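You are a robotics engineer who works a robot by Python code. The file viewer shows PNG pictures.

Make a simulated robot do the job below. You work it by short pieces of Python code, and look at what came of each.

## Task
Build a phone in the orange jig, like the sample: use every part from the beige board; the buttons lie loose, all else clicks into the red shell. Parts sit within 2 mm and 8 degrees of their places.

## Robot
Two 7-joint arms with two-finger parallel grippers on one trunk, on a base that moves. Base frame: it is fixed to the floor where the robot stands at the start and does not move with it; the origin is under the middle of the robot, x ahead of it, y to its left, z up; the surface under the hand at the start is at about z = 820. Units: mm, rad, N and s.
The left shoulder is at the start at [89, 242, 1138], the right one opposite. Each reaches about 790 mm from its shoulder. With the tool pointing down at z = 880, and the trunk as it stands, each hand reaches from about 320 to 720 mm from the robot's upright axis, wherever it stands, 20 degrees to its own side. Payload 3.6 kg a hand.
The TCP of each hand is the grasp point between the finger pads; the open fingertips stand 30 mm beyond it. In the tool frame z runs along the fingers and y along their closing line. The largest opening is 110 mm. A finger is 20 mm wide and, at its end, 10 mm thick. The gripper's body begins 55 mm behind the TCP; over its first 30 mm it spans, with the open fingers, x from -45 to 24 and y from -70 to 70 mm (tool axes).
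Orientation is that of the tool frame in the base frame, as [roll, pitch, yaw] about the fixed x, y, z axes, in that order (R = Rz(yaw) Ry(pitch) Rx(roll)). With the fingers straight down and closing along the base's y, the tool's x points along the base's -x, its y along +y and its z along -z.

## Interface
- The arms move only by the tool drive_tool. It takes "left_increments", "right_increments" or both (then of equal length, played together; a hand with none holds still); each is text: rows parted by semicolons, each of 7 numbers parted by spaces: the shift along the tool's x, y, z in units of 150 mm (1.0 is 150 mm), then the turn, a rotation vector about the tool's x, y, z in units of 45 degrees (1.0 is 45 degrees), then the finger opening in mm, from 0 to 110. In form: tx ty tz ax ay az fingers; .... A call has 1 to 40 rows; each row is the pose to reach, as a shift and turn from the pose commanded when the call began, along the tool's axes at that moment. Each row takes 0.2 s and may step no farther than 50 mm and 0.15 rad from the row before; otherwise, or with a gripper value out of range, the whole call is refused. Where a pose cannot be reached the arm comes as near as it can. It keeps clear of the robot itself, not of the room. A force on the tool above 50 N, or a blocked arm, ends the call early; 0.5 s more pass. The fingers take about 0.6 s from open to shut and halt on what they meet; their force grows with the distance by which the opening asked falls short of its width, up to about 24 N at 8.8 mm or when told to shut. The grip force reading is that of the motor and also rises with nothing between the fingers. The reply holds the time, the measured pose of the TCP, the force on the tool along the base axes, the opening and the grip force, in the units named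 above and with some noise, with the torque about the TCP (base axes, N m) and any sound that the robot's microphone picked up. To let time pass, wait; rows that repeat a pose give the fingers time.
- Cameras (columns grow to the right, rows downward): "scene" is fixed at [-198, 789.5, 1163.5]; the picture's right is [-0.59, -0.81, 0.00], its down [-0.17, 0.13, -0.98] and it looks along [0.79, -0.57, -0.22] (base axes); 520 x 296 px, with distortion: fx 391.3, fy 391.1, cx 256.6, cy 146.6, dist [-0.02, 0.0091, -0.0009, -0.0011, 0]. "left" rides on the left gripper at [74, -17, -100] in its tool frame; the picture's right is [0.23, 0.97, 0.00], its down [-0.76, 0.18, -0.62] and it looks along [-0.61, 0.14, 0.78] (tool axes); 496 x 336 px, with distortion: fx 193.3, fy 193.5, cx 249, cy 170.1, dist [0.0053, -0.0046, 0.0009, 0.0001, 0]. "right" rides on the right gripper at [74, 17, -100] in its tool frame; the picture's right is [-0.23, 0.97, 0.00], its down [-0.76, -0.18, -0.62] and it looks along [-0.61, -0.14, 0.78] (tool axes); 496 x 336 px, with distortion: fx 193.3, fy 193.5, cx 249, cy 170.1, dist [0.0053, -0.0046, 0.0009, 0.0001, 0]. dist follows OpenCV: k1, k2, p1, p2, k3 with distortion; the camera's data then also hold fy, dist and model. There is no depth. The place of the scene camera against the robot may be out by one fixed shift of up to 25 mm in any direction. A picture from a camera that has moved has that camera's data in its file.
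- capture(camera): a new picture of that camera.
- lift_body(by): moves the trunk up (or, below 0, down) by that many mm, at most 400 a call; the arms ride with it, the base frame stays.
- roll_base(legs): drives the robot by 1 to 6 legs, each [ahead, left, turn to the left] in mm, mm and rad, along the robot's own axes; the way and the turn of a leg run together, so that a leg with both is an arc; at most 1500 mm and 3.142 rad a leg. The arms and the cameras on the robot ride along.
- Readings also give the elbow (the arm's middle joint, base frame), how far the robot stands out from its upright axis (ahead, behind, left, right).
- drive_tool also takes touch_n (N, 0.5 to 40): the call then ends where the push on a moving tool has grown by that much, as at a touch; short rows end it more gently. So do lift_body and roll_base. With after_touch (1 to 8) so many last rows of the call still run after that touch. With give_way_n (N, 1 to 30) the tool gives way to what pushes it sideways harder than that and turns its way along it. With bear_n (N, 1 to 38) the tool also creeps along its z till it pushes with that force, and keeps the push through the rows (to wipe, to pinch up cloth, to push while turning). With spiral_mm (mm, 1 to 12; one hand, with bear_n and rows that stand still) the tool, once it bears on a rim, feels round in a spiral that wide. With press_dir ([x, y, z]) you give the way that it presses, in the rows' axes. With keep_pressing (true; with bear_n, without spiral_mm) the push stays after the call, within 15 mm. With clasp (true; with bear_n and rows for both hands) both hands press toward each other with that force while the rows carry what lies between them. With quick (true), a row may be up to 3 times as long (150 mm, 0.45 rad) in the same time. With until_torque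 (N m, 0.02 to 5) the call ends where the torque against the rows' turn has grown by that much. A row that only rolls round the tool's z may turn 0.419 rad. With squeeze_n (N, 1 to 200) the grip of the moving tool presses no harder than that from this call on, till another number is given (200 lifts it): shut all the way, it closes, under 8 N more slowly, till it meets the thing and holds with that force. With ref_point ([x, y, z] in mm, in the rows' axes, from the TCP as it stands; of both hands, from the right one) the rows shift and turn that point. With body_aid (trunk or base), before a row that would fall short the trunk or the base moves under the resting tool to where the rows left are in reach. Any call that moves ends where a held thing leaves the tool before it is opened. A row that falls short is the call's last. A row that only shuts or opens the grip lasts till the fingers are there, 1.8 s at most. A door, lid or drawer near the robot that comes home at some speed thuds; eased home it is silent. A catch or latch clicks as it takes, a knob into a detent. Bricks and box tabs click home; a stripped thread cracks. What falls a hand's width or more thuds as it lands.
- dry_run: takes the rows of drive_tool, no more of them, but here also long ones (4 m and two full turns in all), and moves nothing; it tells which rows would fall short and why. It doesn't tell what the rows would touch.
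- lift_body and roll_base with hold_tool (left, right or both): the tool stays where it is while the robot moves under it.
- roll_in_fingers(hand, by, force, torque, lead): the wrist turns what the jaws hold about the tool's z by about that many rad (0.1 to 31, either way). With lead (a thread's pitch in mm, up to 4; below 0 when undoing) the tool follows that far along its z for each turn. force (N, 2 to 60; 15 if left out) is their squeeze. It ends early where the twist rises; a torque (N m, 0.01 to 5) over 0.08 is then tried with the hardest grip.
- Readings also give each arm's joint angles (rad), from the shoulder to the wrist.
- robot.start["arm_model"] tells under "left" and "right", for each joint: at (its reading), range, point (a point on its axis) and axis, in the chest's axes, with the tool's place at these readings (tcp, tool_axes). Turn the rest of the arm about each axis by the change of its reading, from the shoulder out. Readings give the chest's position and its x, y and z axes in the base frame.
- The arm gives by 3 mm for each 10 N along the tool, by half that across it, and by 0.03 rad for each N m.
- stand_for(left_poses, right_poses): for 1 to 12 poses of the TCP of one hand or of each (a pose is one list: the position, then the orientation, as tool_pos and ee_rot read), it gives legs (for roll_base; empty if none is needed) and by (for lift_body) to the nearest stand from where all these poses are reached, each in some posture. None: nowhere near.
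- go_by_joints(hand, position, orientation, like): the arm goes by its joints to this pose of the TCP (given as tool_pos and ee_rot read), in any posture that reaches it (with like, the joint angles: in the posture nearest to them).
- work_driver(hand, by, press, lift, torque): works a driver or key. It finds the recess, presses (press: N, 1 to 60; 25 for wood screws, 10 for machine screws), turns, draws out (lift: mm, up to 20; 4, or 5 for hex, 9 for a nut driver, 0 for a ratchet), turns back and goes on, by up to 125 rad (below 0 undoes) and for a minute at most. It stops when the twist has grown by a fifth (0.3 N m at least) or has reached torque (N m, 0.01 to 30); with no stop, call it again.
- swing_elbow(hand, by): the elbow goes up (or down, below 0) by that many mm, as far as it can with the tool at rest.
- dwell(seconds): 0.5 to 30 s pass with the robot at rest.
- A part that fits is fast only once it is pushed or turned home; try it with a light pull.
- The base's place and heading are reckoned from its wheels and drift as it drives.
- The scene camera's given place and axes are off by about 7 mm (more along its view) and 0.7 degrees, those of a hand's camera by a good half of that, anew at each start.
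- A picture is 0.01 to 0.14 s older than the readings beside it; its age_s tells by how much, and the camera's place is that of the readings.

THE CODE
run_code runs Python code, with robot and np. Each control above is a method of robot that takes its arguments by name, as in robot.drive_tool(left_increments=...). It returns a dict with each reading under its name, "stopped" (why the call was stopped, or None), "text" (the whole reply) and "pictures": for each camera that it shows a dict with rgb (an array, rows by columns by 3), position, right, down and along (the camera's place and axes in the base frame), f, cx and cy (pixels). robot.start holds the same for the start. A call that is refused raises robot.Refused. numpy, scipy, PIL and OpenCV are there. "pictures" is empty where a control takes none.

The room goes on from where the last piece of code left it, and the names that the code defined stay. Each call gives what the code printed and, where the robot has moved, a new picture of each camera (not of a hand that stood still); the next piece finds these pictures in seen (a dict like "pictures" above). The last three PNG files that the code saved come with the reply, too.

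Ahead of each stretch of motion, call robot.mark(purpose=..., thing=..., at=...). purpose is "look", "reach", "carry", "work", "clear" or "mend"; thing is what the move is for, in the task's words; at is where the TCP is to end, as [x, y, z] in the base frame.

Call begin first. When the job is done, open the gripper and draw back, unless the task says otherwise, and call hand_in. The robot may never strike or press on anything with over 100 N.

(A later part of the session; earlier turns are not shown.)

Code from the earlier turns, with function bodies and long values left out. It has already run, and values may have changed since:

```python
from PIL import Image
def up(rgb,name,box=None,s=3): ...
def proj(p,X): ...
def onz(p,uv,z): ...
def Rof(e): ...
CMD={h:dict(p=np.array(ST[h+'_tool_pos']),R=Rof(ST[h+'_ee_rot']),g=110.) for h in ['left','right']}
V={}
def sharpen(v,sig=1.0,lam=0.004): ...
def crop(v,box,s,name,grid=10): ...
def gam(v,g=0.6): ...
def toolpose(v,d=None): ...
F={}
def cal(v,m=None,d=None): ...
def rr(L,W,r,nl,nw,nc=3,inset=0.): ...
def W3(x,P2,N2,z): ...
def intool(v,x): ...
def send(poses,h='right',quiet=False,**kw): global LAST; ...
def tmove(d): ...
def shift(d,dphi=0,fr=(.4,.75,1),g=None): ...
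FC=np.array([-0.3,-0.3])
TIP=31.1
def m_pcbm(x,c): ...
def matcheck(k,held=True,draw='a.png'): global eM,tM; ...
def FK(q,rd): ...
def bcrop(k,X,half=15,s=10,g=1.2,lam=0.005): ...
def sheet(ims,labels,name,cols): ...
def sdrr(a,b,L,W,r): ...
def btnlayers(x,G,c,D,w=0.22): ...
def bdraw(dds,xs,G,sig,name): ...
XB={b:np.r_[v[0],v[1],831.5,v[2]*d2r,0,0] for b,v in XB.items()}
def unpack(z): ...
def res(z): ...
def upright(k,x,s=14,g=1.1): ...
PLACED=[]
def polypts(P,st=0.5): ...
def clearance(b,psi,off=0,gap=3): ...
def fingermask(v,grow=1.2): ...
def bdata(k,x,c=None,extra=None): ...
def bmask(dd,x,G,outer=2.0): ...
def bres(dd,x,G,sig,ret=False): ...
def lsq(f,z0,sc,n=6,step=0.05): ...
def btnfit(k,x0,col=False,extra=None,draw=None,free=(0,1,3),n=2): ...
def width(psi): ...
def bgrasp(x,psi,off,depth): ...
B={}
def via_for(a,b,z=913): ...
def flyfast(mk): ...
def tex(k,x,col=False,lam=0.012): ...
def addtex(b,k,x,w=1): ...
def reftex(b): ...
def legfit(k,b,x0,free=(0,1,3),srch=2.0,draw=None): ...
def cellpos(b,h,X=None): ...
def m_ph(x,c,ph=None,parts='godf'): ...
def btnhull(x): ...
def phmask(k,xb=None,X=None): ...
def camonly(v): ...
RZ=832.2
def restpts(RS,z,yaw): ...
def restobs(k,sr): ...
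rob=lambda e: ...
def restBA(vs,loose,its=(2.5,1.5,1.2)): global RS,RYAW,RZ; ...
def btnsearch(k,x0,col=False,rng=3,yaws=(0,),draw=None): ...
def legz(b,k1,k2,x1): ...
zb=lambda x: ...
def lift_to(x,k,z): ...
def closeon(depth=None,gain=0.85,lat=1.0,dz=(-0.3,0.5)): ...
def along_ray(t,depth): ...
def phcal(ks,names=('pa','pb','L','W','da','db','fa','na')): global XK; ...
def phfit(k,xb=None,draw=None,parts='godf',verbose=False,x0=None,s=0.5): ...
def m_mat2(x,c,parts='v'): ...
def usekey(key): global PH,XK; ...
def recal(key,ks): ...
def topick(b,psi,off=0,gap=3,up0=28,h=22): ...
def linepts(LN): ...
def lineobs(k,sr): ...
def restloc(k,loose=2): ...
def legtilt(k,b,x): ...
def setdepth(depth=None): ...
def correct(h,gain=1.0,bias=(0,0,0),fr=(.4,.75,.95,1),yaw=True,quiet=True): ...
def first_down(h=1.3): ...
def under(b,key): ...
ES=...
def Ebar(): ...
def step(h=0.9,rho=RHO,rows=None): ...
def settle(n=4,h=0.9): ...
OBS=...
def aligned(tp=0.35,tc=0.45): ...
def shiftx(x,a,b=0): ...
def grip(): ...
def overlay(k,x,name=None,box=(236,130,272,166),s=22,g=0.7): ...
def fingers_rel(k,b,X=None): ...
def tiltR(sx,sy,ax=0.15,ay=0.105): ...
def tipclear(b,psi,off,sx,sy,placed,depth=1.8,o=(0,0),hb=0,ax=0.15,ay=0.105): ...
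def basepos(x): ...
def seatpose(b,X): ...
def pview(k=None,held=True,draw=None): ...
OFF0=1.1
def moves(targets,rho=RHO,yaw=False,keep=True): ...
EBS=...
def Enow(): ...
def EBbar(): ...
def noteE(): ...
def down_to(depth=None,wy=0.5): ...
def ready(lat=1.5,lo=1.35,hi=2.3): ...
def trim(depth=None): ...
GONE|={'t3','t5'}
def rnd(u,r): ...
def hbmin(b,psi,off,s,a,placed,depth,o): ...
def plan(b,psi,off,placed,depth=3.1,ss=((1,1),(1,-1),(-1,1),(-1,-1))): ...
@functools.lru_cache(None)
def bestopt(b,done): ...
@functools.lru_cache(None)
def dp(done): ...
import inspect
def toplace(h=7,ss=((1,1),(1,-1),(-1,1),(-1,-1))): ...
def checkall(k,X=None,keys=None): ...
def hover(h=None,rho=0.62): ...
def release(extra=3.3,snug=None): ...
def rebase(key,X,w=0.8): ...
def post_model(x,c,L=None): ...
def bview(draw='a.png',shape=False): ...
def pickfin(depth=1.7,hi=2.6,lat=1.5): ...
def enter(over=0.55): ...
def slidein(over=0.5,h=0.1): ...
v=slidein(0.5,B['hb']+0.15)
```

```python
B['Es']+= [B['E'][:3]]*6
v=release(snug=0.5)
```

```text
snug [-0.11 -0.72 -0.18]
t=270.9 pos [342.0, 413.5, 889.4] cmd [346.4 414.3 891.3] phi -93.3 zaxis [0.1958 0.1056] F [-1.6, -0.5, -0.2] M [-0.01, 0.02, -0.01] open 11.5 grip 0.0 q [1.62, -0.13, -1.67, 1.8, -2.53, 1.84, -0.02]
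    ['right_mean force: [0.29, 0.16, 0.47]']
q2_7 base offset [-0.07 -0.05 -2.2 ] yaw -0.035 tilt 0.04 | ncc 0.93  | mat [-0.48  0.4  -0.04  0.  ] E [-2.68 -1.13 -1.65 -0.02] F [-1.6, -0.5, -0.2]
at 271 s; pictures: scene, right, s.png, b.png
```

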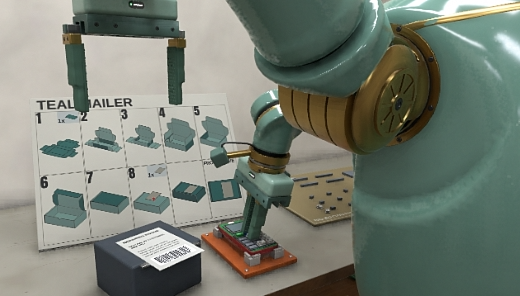

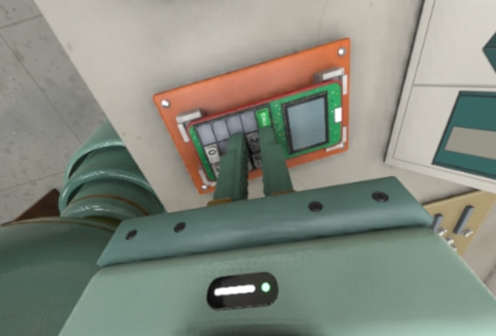

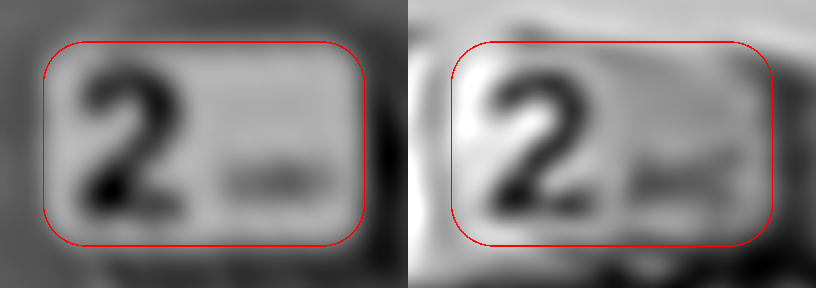

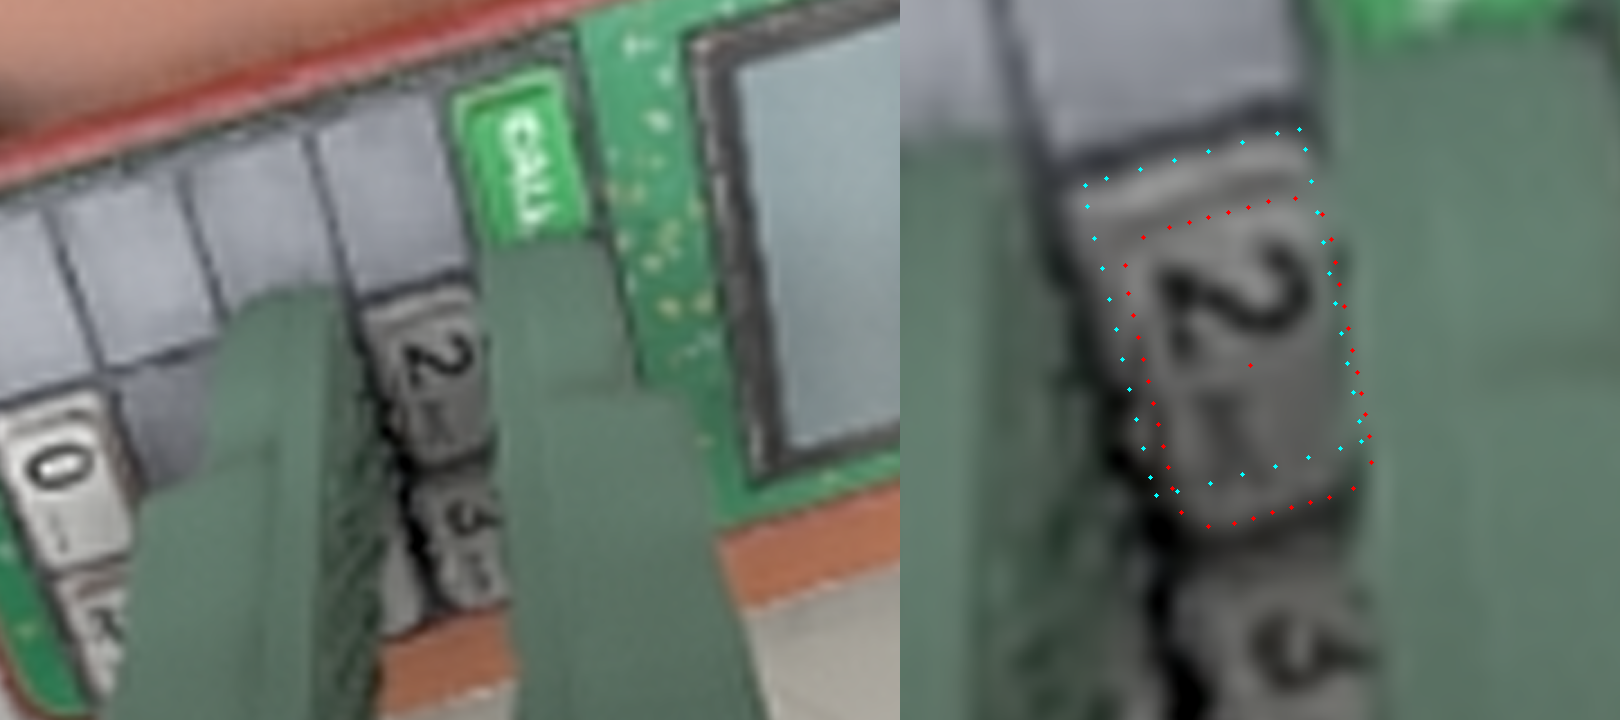

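```python
PLACED.append('2')
order=['1','8','5','4','7','*']
pl=list(PLACED)
for b in order:
    out=[]
    for psi in (-np.pi/2,0,-np.pi):
        for off in (-7,-5,-3,0,3,5):
            cd,hb,s,a=plan(b,psi,off,pl,3.3)
            XBs=dict(XB)
            P0=list(PLACED); PLACED[:]=pl; cl=clearance(b,psi,off,2.3); PLACED[:]=P0
            if cd>0.8 and cl>-1: out.append((round(float(cd),2),round(float(cl),1),int(round(psi/(np.pi/2))),off,s,int(np.degrees(XB[b][3]+psi))))
    print(b,sorted(out,reverse=True)); pl.append(b)
```

```text
1 [(1.7, 1.7, -1, -7, (-1, -1), -147), (1.68, 0.2, -1, -5, (-1, -1), -147), (1.43, -1.0, -1, -3, (-1, -1), -147)]
8 [(1.7, 4.1, -1, -7, (1, -1), -173), (1.7, 0.9, -2, -7, (-1, 1), -263), (1.68, 4.1, -1, -5, (1, -1), -173), (1.43, 4.1, -1, -3, (1, -1), -173), (1.38, 0.9, 0, 5, (-1, 1), -83), (1.38, 0.9, -2, -5, (-1, 1), -263), (1.19, 0.9, 0, -5, (1, 1), -83), (1.19, 0.9, 0, -7, (1, 1), -83), (1.19, 0.9, -2, 5, (1, 1), -263), (1.13, 0.9, 0, 3, (-1, 1), -83), (1.13, 0.9, 0, -3, (1, 1), -83), (1.13, 0.9, -2, 3, (1, 1), -263), (1.13, 0.9, -2, -3, (-1, 1), -263)]
5 [(1.19, 4.9, 0, -7, (1, 1), -128), (1.19, 2.9, 0, -5, (1, 1), -128), (1.19, 2.9, -2, 5, (1, 1), -308)]
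4 [(1.7, 4.6, 0, -7, (1, 1), -181), (1.38, 2.6, 0, -5, (1, 1), -181), (1.38, 2.6, -2, 5, (1, 1), -361), (1.13, 0.6, 0, -3, (1, 1), -181), (1.13, 0.6, -2, 3, (1, 1), -361)]
7 [(1.7, 10.8, -1, -7, (-1, -1), -160), (1.7, 0.7, 0, -7, (1, 1), -70), (1.68, 9.0, -1, -5, (-1, -1), -160), (1.43, 7.2, -1, -3, (-1, -1), -160), (1.38, 2.7, 0, -5, (1, 1), -70), (1.38, 2.7, -2, 5, (1, 1), -250), (1.19, 6.4, 0, 5, (-1, 1), -70), (1.19, 6.4, -2, -5, (-1, 1), -250), (1.19, 6.4, -2, -7, (-1, 1), -250), (1.13, 6.4, 0, 3, (-1, 1), -70), (1.13, 6.4, -2, -3, (-1, 1), -250), (1.13, 4.7, 0, -3, (1, 1), -70), (1.13, 4.7, -2, 3, (1, 1), -250)]
* [(1.19, -0.3, -1, 0, (-1, 1), -237)]
at 271 s; pictures: none, as the robot has not moved
```

```python
rebase(-1,B['X'],0.5); EB=np.mean(EBS[-6:],0); print(EB.round(2))
v=topick('1',-np.pi/2,-7,gap=2.2,h=14)
```

```text
[-4.   -1.81 -0.62]
t=273.7 pos [603.6, 137.9, 875.8] cmd [606.2 141.4 876.4] phi -148.1 zaxis [-0.0057 -0.0078] F [-0.1, -0.3, -0.7] M [0.03, -0.02, -0.01] open 11.6 grip 0.0 q [1.59, 0.52, -1.54, 1.35, -2.27, 1.81, -0.19]
restloc k1_1 [33, 22] [ 0.07 -0.84 -0.53] [-0.0005  0.0022 -0.0004] sd [0.08 0.1  0.09] tool [603.35 137.09 875.24]
  ncc 0.96 1 [595.71 135.86 832.54  -1.01] was [595.88 135.94 832.54  -1.01] | in tool [-6.38 -2.87 11.66] yaw err 0.003 E [-2.9 -4.3 -1.1]
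at 274 s; pictures: scene, right, a.png, b.png
```

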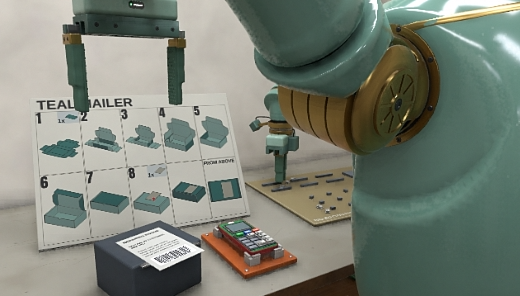

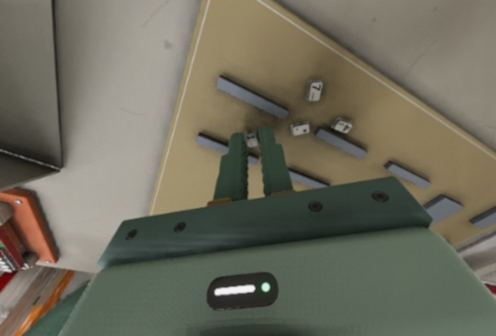

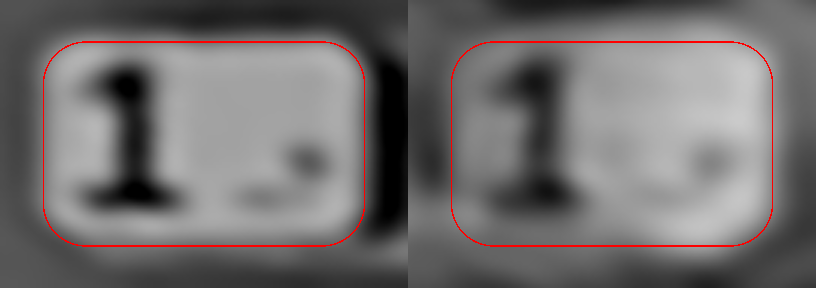

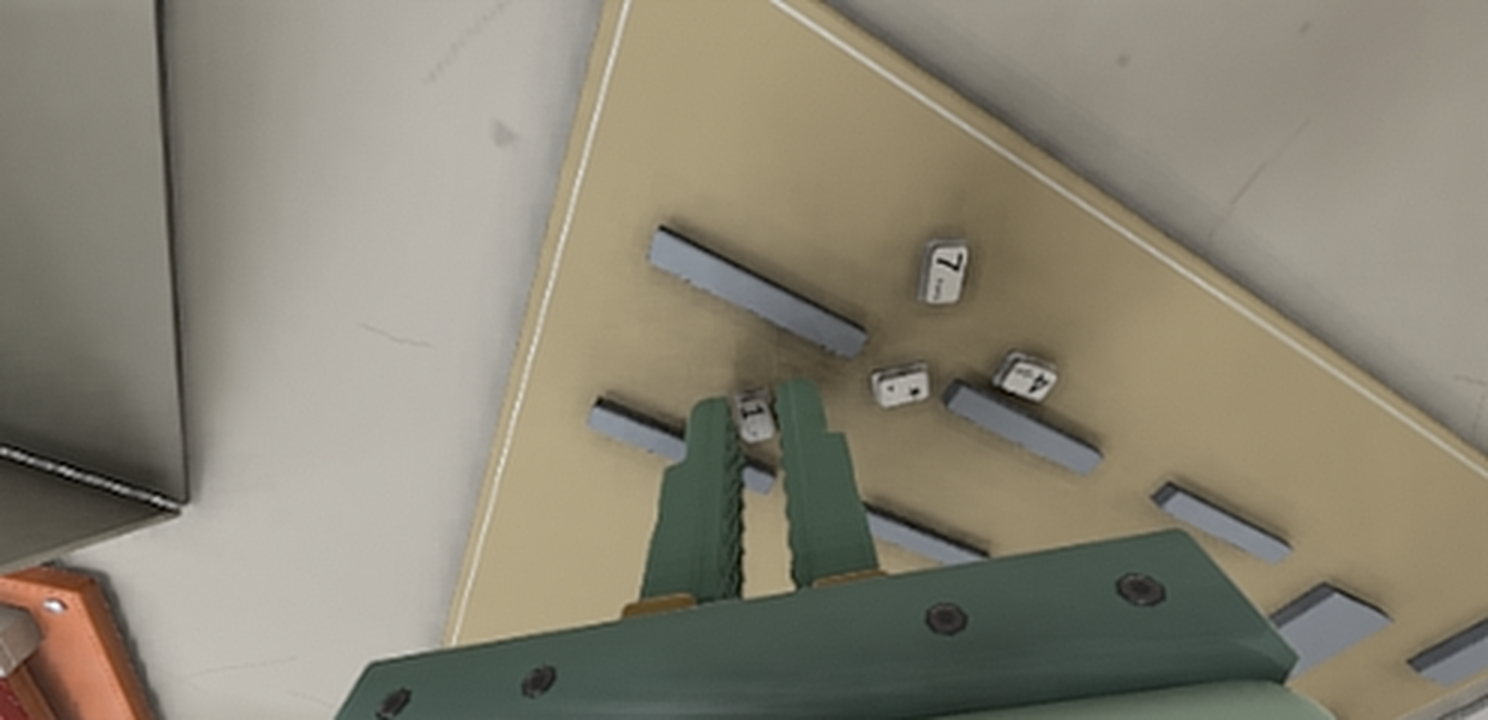

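```python
def room():
    """least distance of the two fingertips from bars and other keys, and from the key itself"""
    b=B['b']; p,R=toolpose(V[B['k']]); g=CMD['right']['g']/2; out=[]
    pts=[polypts(P) for P in OBS]+[W3(XB[o],*rr(8.6,13.6,1,6,8,1),0)[0][:,:2] for o in XB if o!=b and o not in PLACED]
    Q=np.vstack(pts); Q=(np.c_[Q,np.full(len(Q),833.)]-p)@R-np.r_[FC,0]
    t=B['t']-np.r_[FC,TIP]
    for sg in(1,-1): out.append((round(float(sdrr(Q[:,0],Q[:,1]-sg*(g+5.25),20,10.5,0).min()),1),round(float(g-width(B['psi'])/2-sg*t[1]),1)))
    print('room (obstacle, key) +y finger',out[0],' -y finger',out[1])
v=down_to(-2.6); room()
```

```text
restloc k1_2 [30, 22] [-0.44  0.   -0.8 ] [ 0.0002  0.0026 -0.0025] sd [0.07 0.09 0.09] tool [602.07 139.1  865.81]
  ncc 0.91 1 [595.73 135.73 832.54  -1.  ] was [595.71 135.86 832.54  -1.01] | in tool [-6.6  -0.41  2.21] yaw err 0.011 E [-3.6 -2.8 -0.7]
F [-0.5, 0.0, 0.3] None
room (obstacle, key) +y finger (5.1, 2.6)  -y finger (1.7, 1.8)
at 275 s; pictures: scene, right, a.png
```

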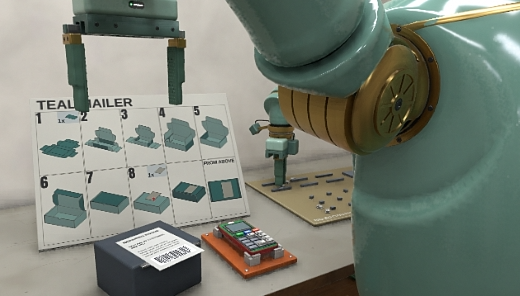

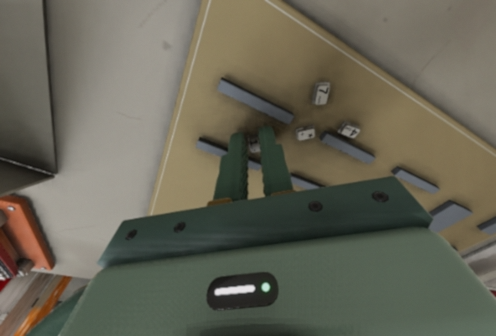

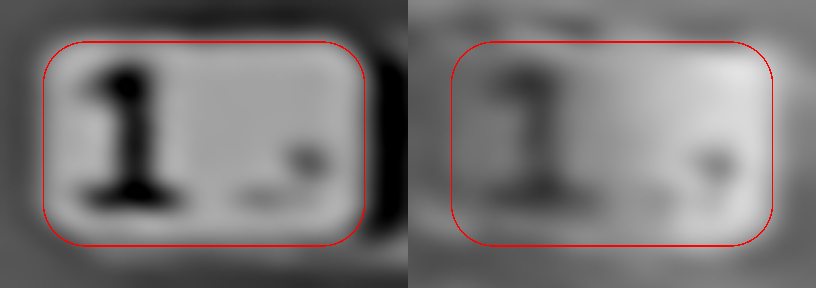

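```python
def straight(depth=1.9,dy=0,dx=0):
    t=B['t']-np.r_[FC,TIP]; c=CMD['right']; d=tmove([dx,dy,t[2]+depth])-c['p']+0.5*(Enow()-EBbar()); print('down',d.round(2))
    r=send(shift(d,fr=(.6,1)),quiet=True); v=bview(); noteE(); print('F',r['right_force'],r['stopped']); room(); return v
v=straight(2.0)
if ready(lo=1.2,hi=2.7): v=grip(); print([(d,float((along_ray(B['t'],d)-B['t0']).round(2)[0])) for d in (2.6,3.1,3.6)])
```

```text
down [ 0.1  -0.39 -4.49]
restloc k1_3 [29, 23] [ 0.97 -1.38  0.43] [ 0.      0.0019 -0.0018] sd [0.06 0.09 0.09] tool [601.43 139.34 860.76]
  ncc 0.94 1 [595.71 135.77 832.54  -0.99] was [595.71 135.86 832.54  -1.01] | in tool [-6.22  0.13 -2.83] yaw err 0.024 E [-4.3 -2.2 -1.3]
F [0.0, -0.4, 0.5] None
room (obstacle, key) +y finger (5.8, 2.1)  -y finger (1.0, 2.3)
at 275 s; pictures: scene, right, a.png
```

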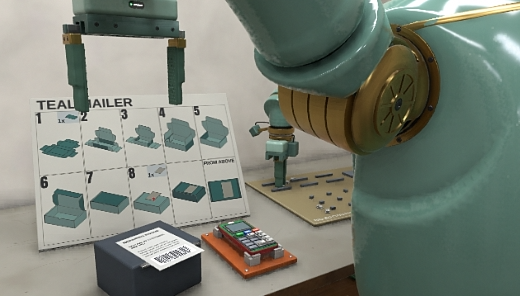

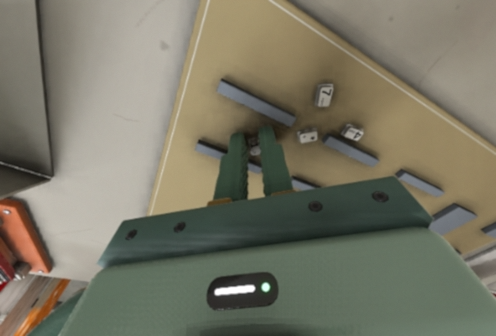

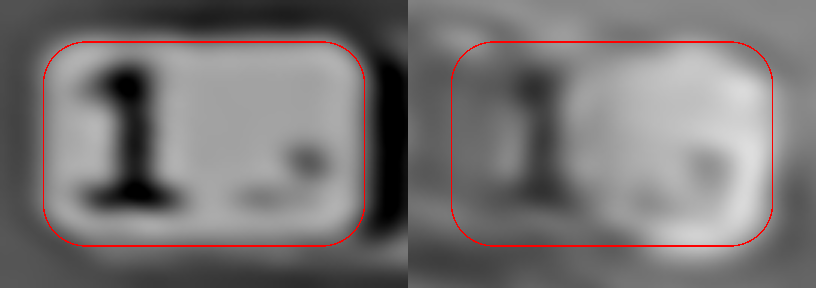

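```python
def gr():
    v=grip(); print([(d,float((along_ray(B['t'],d)-B['t0']).round(2)[0])) for d in (2.6,3.1,3.6)]); return v
v=gr()
```

```text
t=275.9 pos [602.3, 139.7, 861.6] cmd [605.8 141.5 862. ] phi -148.0 zaxis [-0.0016 -0.0088] F [-1.0, 0.2, 0.0] M [0.0, 0.0, 0.0] open 7.6 grip 4.7 q [1.57, 0.51, -1.54, 1.34, -2.28, 1.78, -0.17]
    ['right_mean force: [-0.06, -0.12, 0.13]']
restloc k1_4 [30, 22] [ 0.22 -0.79  0.18] [-0.      0.0024 -0.0018] sd [0.06 0.09 0.09] tool [601.88 139.22 861.26]
  ncc 0.94 1 [595.04 135.56 832.54  -0.97] was [595.71 135.77 832.54  -0.99] | in tool [-7.2  -0.38 -2.33] yaw err 0.040 E [-3.9 -2.3 -0.8]
Traceback (most recent call last):
  File "code235", line 2, in gr
    v=grip(); print([(d,float((along_ray(B['t'],d)-B['t0']).round(2)[0])) for d in (2.6,3.1,3.6)]); return v
  File "code169", line 4, in grip
    r=hold(width(B['psi'])-3.2,n=1); v=bview(); th=legtilt(B['k'],b,B['x'])[1]
                                                   ~~~~~~~^^^^^^^^^^^^^^^^^
  File "code157", line 10, in legtilt
    y=legfit(k,b,x,free=(0,1,3,ax),srch=0.5); return y,y[ax]
  File "code122", line 31, in legfit
    x=best[1]; free=list(free); sc=np.array([.3,.3,.3,.03,.03,.03])[free]
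      ~~~~^^^
TypeError: 'NoneType' object is not subscriptable
at 276 s; pictures: scene, right, a.png
```

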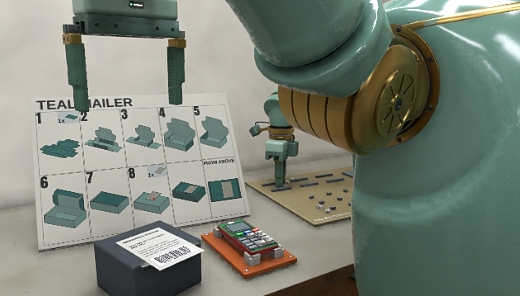

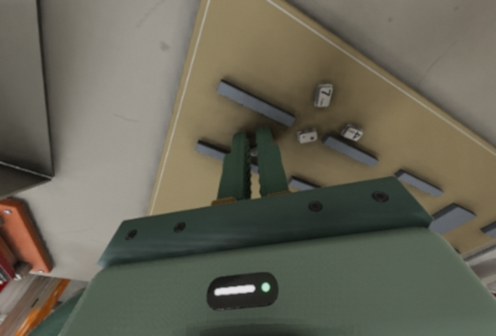

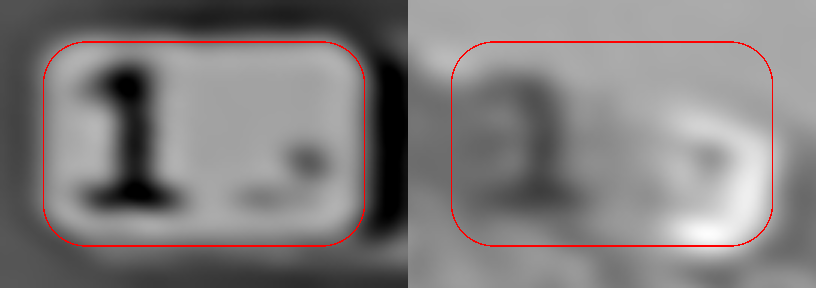

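```python
LEGFIT_SRC=inspect.getsource(legfit).replace("m.mean()<0.45","m.mean()<0.28"); exec(LEGFIT_SRC)
x3=legfit('k1_3','1',XB['1']); B['t0']=intool(V['k1_3'],x3)[0]
print('tilt before',legtilt('k1_3','1',x3)[1],'after',legtilt('k1_4','1',B['x'])[1], legtilt('k1_4','1',B['x'])[0].round(2))
print([(d,(along_ray(B['t'],d)-B['t0']).round(2)) for d in (2.6,3.1,3.6)])
ims=[crop(gam(sharpen(V[kk],0.75,0.004),0.5),(232,125,278,170),14,None,grid=0) for kk in('k1_3','k1_4')]; Image.fromarray(np.hstack(ims)).save('b.png')
```

```text
tilt before 0.09021602735341018 after 0.05173478779917812 [595.1  135.57 832.54  -0.97   0.     0.05]
[(2.6, array([-0.81, -0.49,  0.23])), (3.1, array([-0.49, -0.43, -0.27])), (3.6, array([-0.18, -0.37, -0.77]))]
at 276 s; pictures: b.png
```

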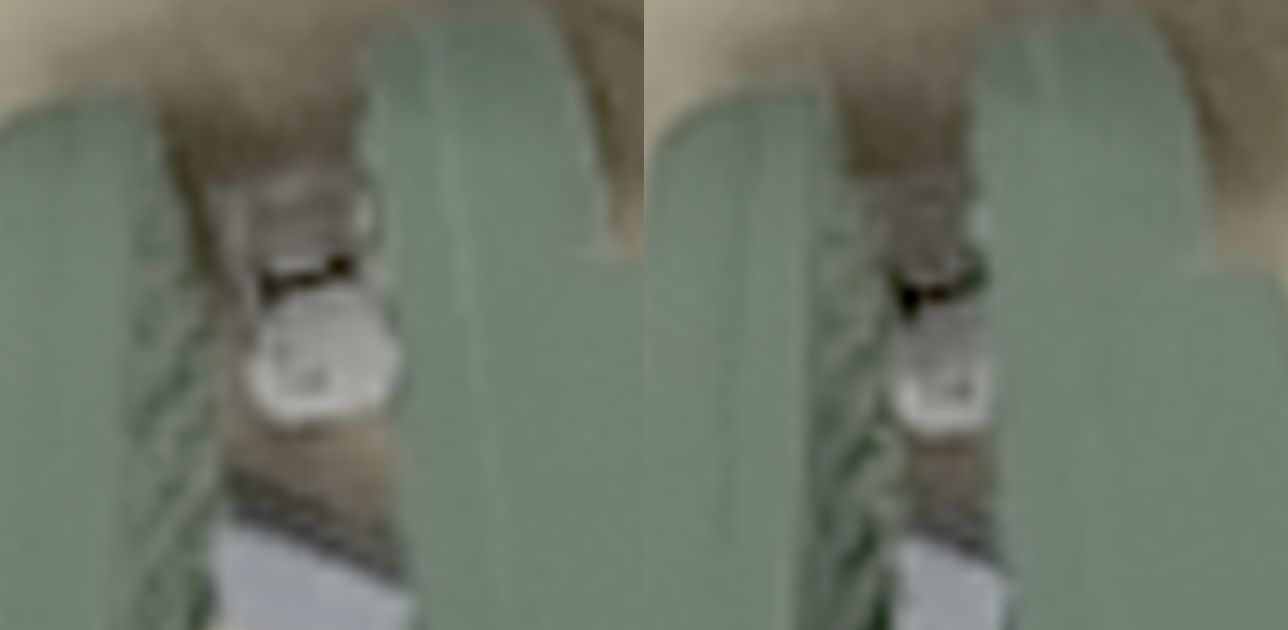

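```python
setdepth(3.45); GONE.add('k_a'); B['e'][0]=-B['psi']; B['sth']=0.4
v=toplace(h=9)
up(gam(sharpen(v,0.8,0.008),0.8)['rgb'],'b.png',s=4,box=(130,40,380,240))
```

```text
depth 3.45 in tool [-6.49 -0.26 -3.45]
corner depth 1.7 hb 0.19 s (-1, -1) slopes (0.19, 0.13)
t=278.7 pos [347.2, 432.4, 898.4] cmd [349.4 434.6 901. ] phi -93.5 zaxis [0.1953 0.1059] F [-0.3, 0.2, -0.2] M [-0.02, 0.0, 0.04] open 7.7 grip 5.4 q [1.64, -0.18, -1.66, 1.72, -2.5, 1.83, -0.05]
q1_5 base offset [ 2.42 -1.02  9.44] yaw -0.014 tilt 0.10 | ncc 0.91 slip [-0.13  0.13] | mat [-0.17  0.22  0.14  0.  ] E [-1.68 -2.78 -2.15 -0.02] F [-0.3, 0.2, -0.2]
at 279 s; pictures: scene, right, a.png, s.png, b.png
```

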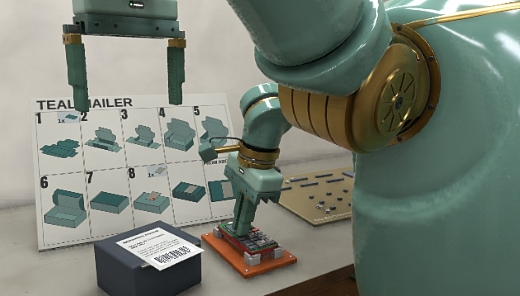

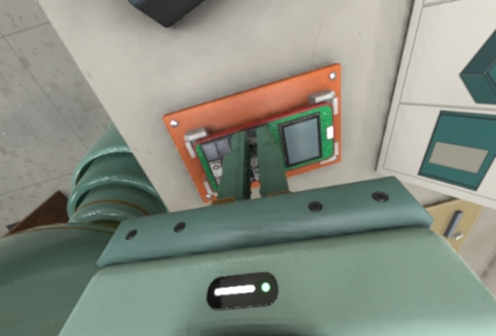

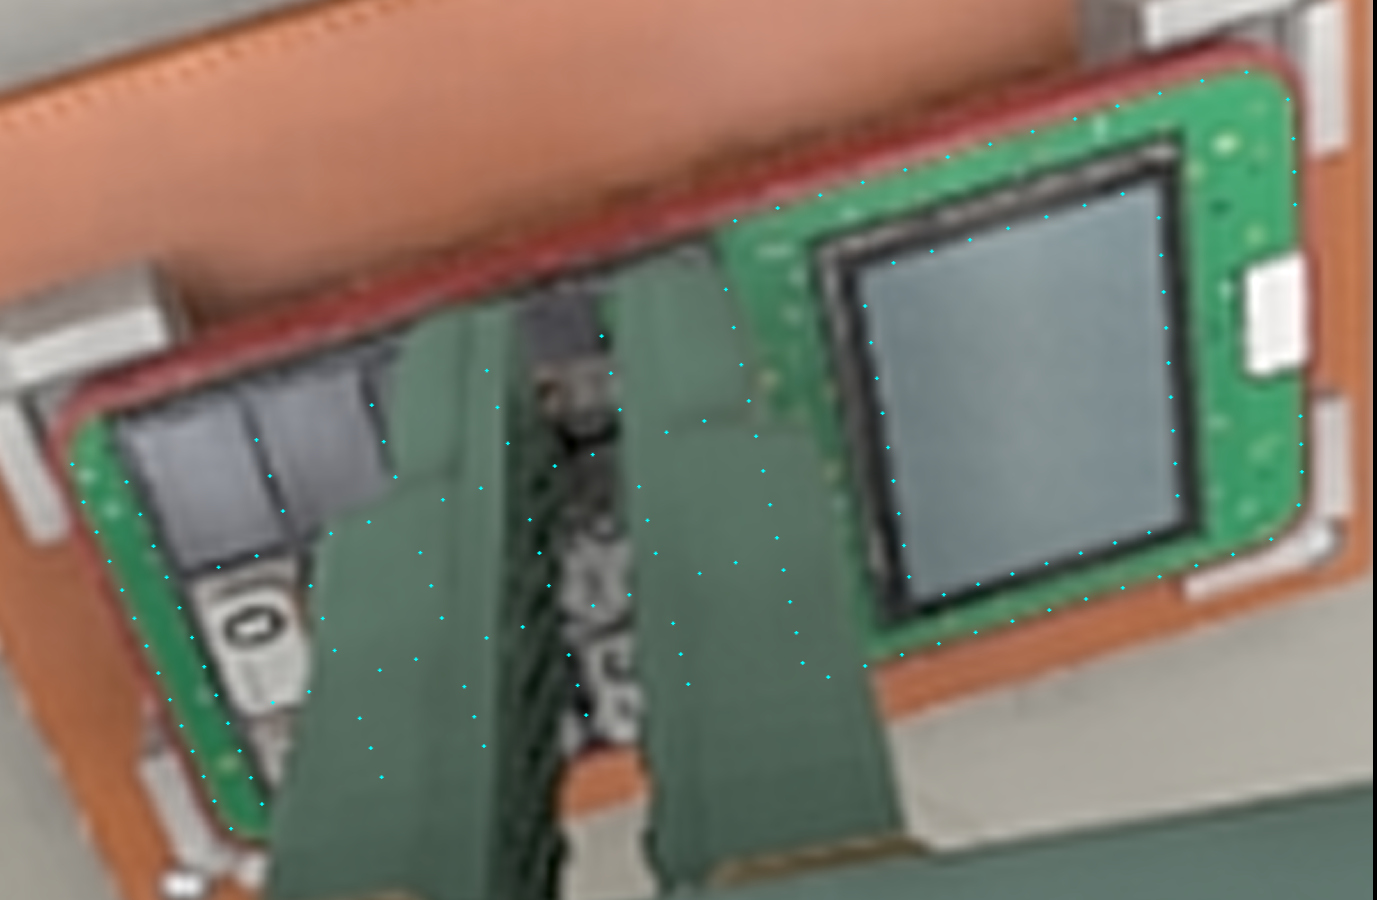

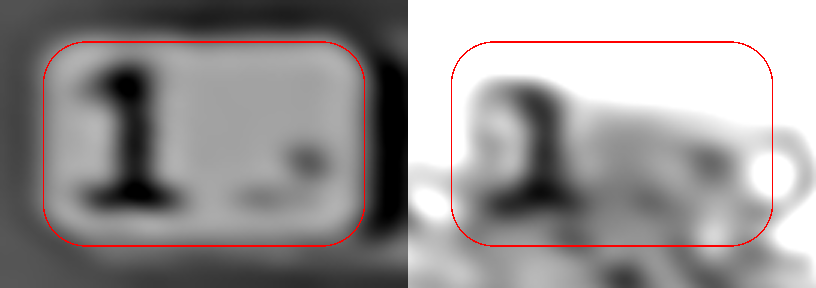

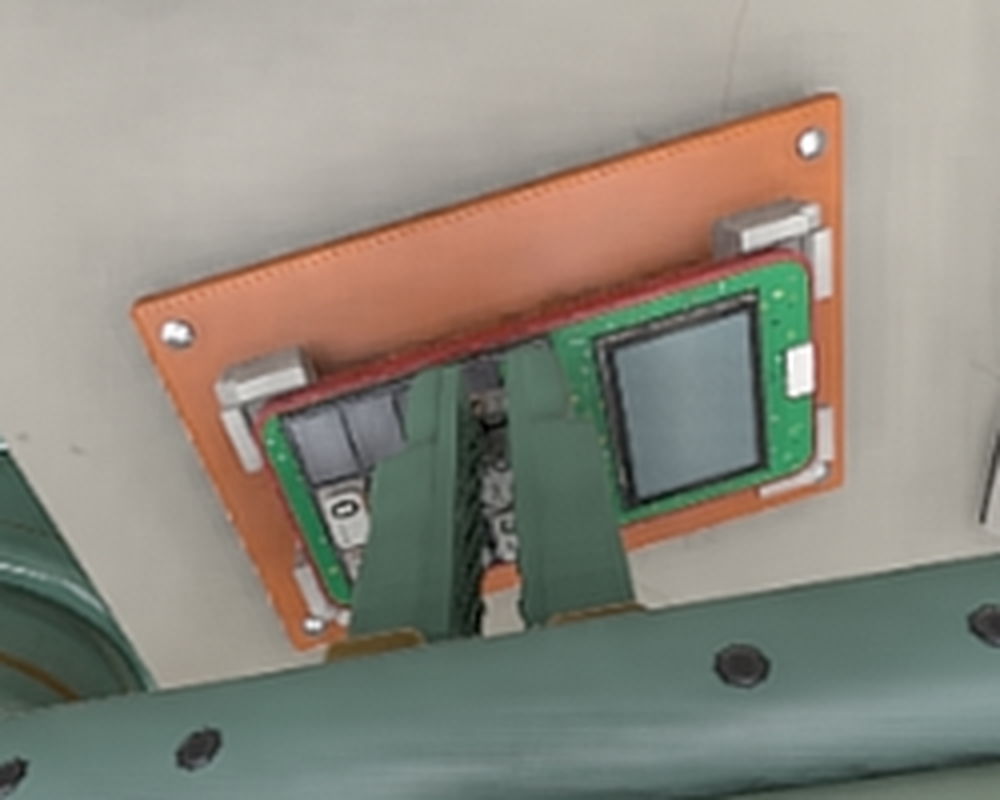

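```python
B['Es']=[np.array([-3.0,-1.8,-1.8])]*6
v=enter(0.5)
```

```text
move [-0.69  1.51 -6.77] turn 0.014
q1_6 base offset [0.71 1.93 2.81] yaw 0.003 tilt 0.09 | ncc 0.94 slip [-0.17  0.08] | mat [-0.23  0.19  0.11  0.  ] E [-2.54 -1.41 -2.01 -0.01] F [0.7, -0.6, 0.0]
  move [-1.26 -2.32 -2.64] turn 0.000
q1_7 base offset [-0.39 -0.15  0.77] yaw 0.004 tilt 0.09 | ncc 0.94 slip [-0.16  0.09] | mat [-0.34  0.07  0.13  0.  ] E [-2.57 -1.06 -1.42 -0.01] F [-0.3, -0.2, -0.3]
at 281 s; pictures: scene, right, s.png
```

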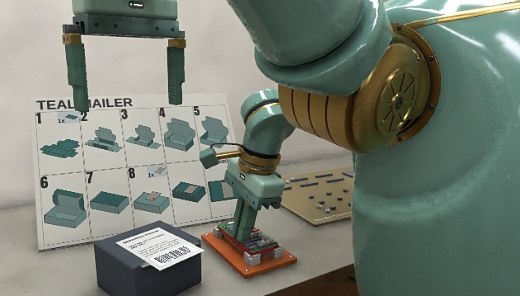

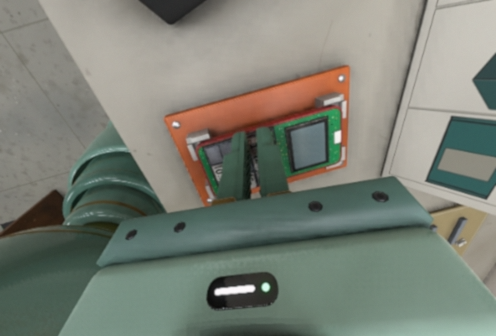

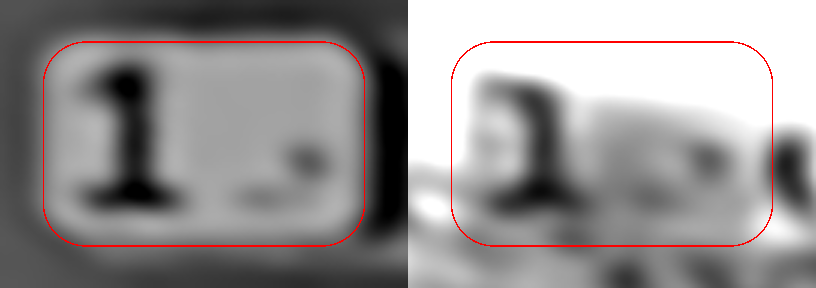

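```python
B['Es']+= [B['E'][:3]]*6
v=release(snug=0.42)
```

```text
snug [ 0.01 -0.16 -0.58]
t=281.6 pos [341.8, 432.8, 889.1] cmd [347.4 433.6 891.1] phi -92.6 zaxis [0.1947 0.1097] F [-0.5, -0.2, 0.6] M [-0.01, -0.01, -0.01] open 11.5 grip 0.2 q [1.62, -0.18, -1.68, 1.72, -2.51, 1.81, -0.05]
    ['right_mean force: [-0.21, 0.61, 1.1]']
q1_8 base offset [-0.39 -0.02 -2.2 ] yaw 0.027 tilt 0.05 | ncc 0.97  | mat [-0.15 -0.06 -0.   -0.  ] E [-2.87 -1.34 -1.42 -0.01] F [-0.5, -0.2, 0.6]
at 282 s; pictures: scene, right, s.png, b.png
```

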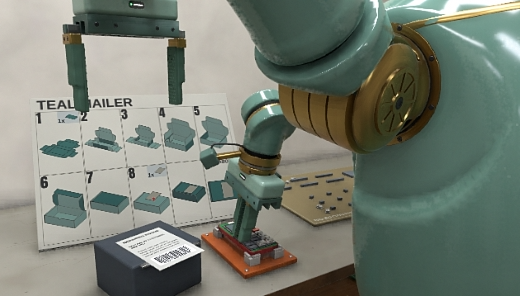

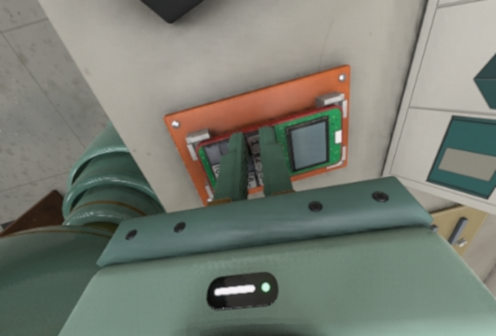

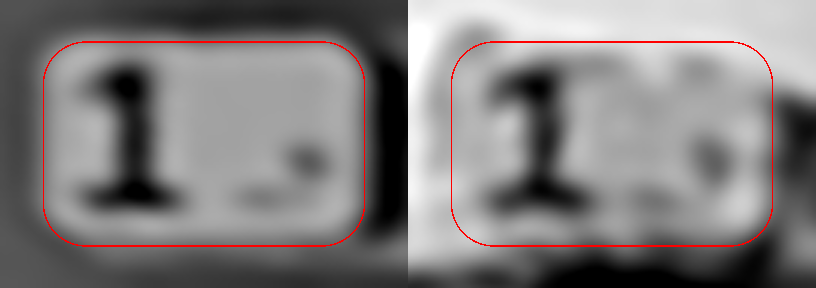

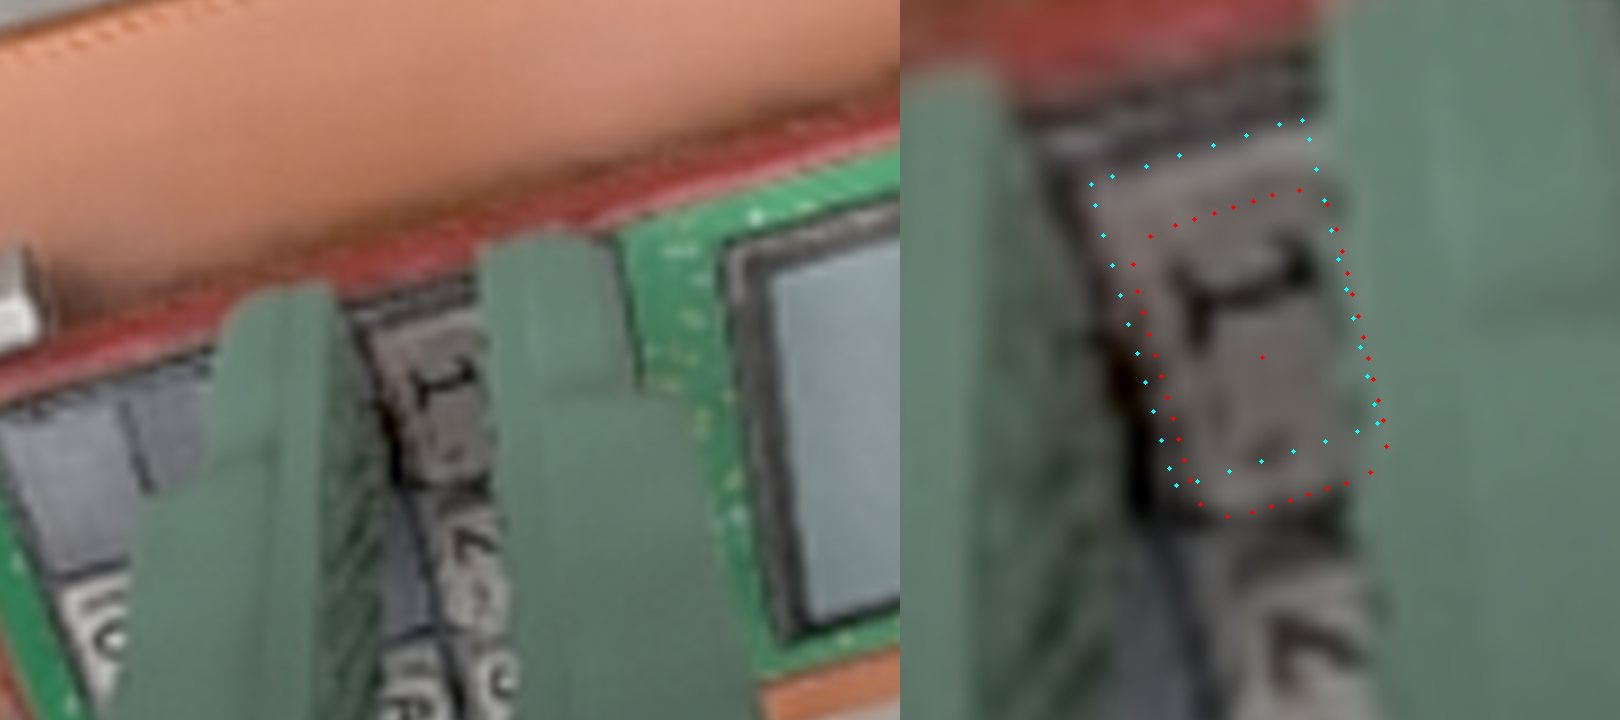

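```python
PLACED.append('1'); EB=np.mean(EBS[-6:],0)
v=topick('8',-np.pi/2,-4.5,gap=2.8,h=16)
```

```text
t=284.8 pos [434.0, 162.8, 877.6] cmd [438.8 162.9 878.4] phi -173.2 zaxis [ 0.0026 -0.0053] F [-0.3, 0.4, 0.4] M [-0.03, -0.01, 0.0] open 13.8 grip 0.0 q [1.41, 0.68, -1.41, 2.09, -2.52, 2.03, 0.69]
resect k8_1 4 [ 0.91 -0.22  0.33] [ 0.0002 -0.0003 -0.0028] rms 0.34 tool [434.82 161.81 877.77]
  ncc 0.92 8 [430.19 161.2  832.3   -1.45] was [429.93 160.41 832.3   -1.45] | in tool [-4.47  0.13 14.36] yaw err 0.003 E [-3.9 -1.1 -0.7]
at 285 s; pictures: scene, right, a.png, b.png
```

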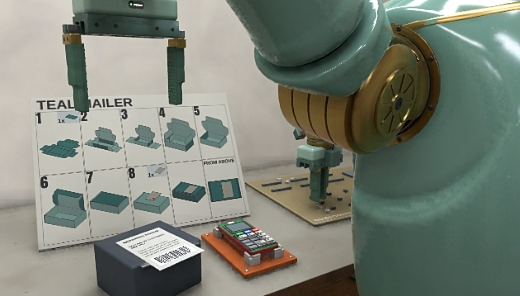

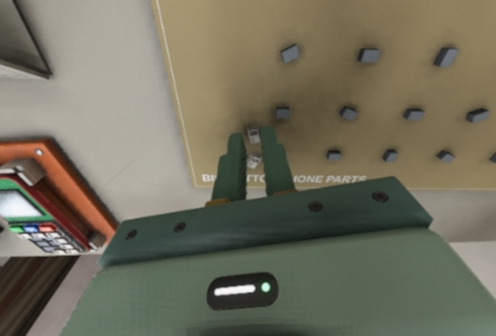

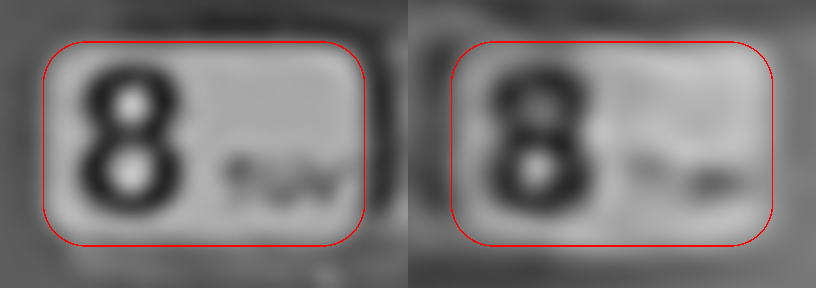

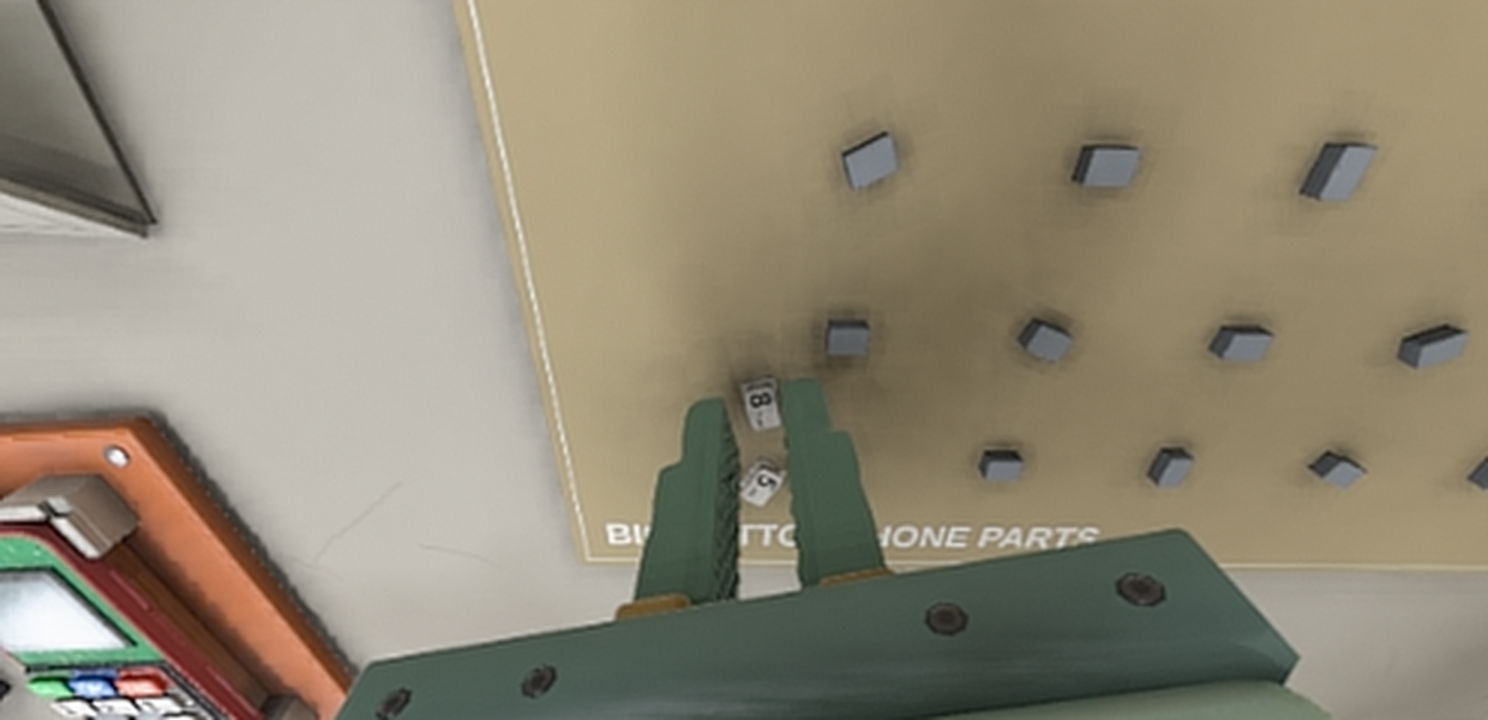

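```python
room(); k='k8_1'
for n,uv in {'pC':(872,160),'pA':(1112,165),'pD':(848,340),'pE':(1048,342),'pG':(1246,346),'pH':(1003,467),'pI':(1175,467)}.items():
    X=onz(cal(k),np.array(uv)/3-0.33,RZ); F[n]=dict(X=X,ref=k,half=7,obs={k:proj(cal(k),X),'d1':proj(cal('d1'),X)}); print(n,X.round(1))
B['lm']=['pA','pC','pD','pE','pG','pH','pI']
v=pickfin(1.8,hi=3.0); room()
```

```text
room (obstacle, key) +y finger (4.5, 2.7)  -y finger (15.6, 2.9)
pC [490.4 130.1 833.6]
pA [483.   75.9 833.6]
pD [448.8 135.9 833.6]
pE [441.6  81.9 833.6]
pG [434.   27.6 833.6]
pH [401.1  87.7 833.6]
pI [394.4  33.5 833.6]
resect k8_2 5 [ 1.11 -0.34  0.23] [-0.0001 -0.0005 -0.0014] rms 0.07 tool [435.26 162.   861.98]
  ncc 0.90 8 [430.08 161.07 832.3   -1.44] was [430.19 161.2  832.3   -1.45] | in tool [-5.05  0.44 -1.43] yaw err 0.013 E [-3.6 -1.1  0.1]
F [-0.2, 0.1, -0.4] None
t=286.6 pos [434.4, 161.7, 860.8] cmd [438.9 163.1 861.9] phi -173.2 zaxis [ 0.0026 -0.0053] F [0.0, -0.2, 0.0] M [0.0, -0.02, 0.02] open 7.5 grip 4.5 q [1.38, 0.67, -1.43, 2.07, -2.54, 2.0, 0.7]
    ['right_mean force: [0.09, 0.27, -0.06]']
resect k8_3 6 [ 0.72 -0.02  0.67] [-0.0006 -0.001  -0.0009] rms 0.1 tool [434.67 161.92 861.98]
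  ncc 0.84 8 [428.88 161.64 832.3   -1.42] was [430.08 161.07 832.3   -1.44] | in tool [-5.59 -0.3  -1.44] yaw err 0.032 E [-4.2 -1.2  0.1]
tool moved [-0.59 -0.08 -0.01] along-pad change -0.54 (same depth -0.55) tilt before 0.016 after -0.060
[(2.6, 0.17), (3.1, 0.48), (3.6, 0.79)]
room (obstacle, key) +y finger (9.1, -1.3)  -y finger (15.2, -1.9)
at 287 s; pictures: scene, right, a.png, b.png
```

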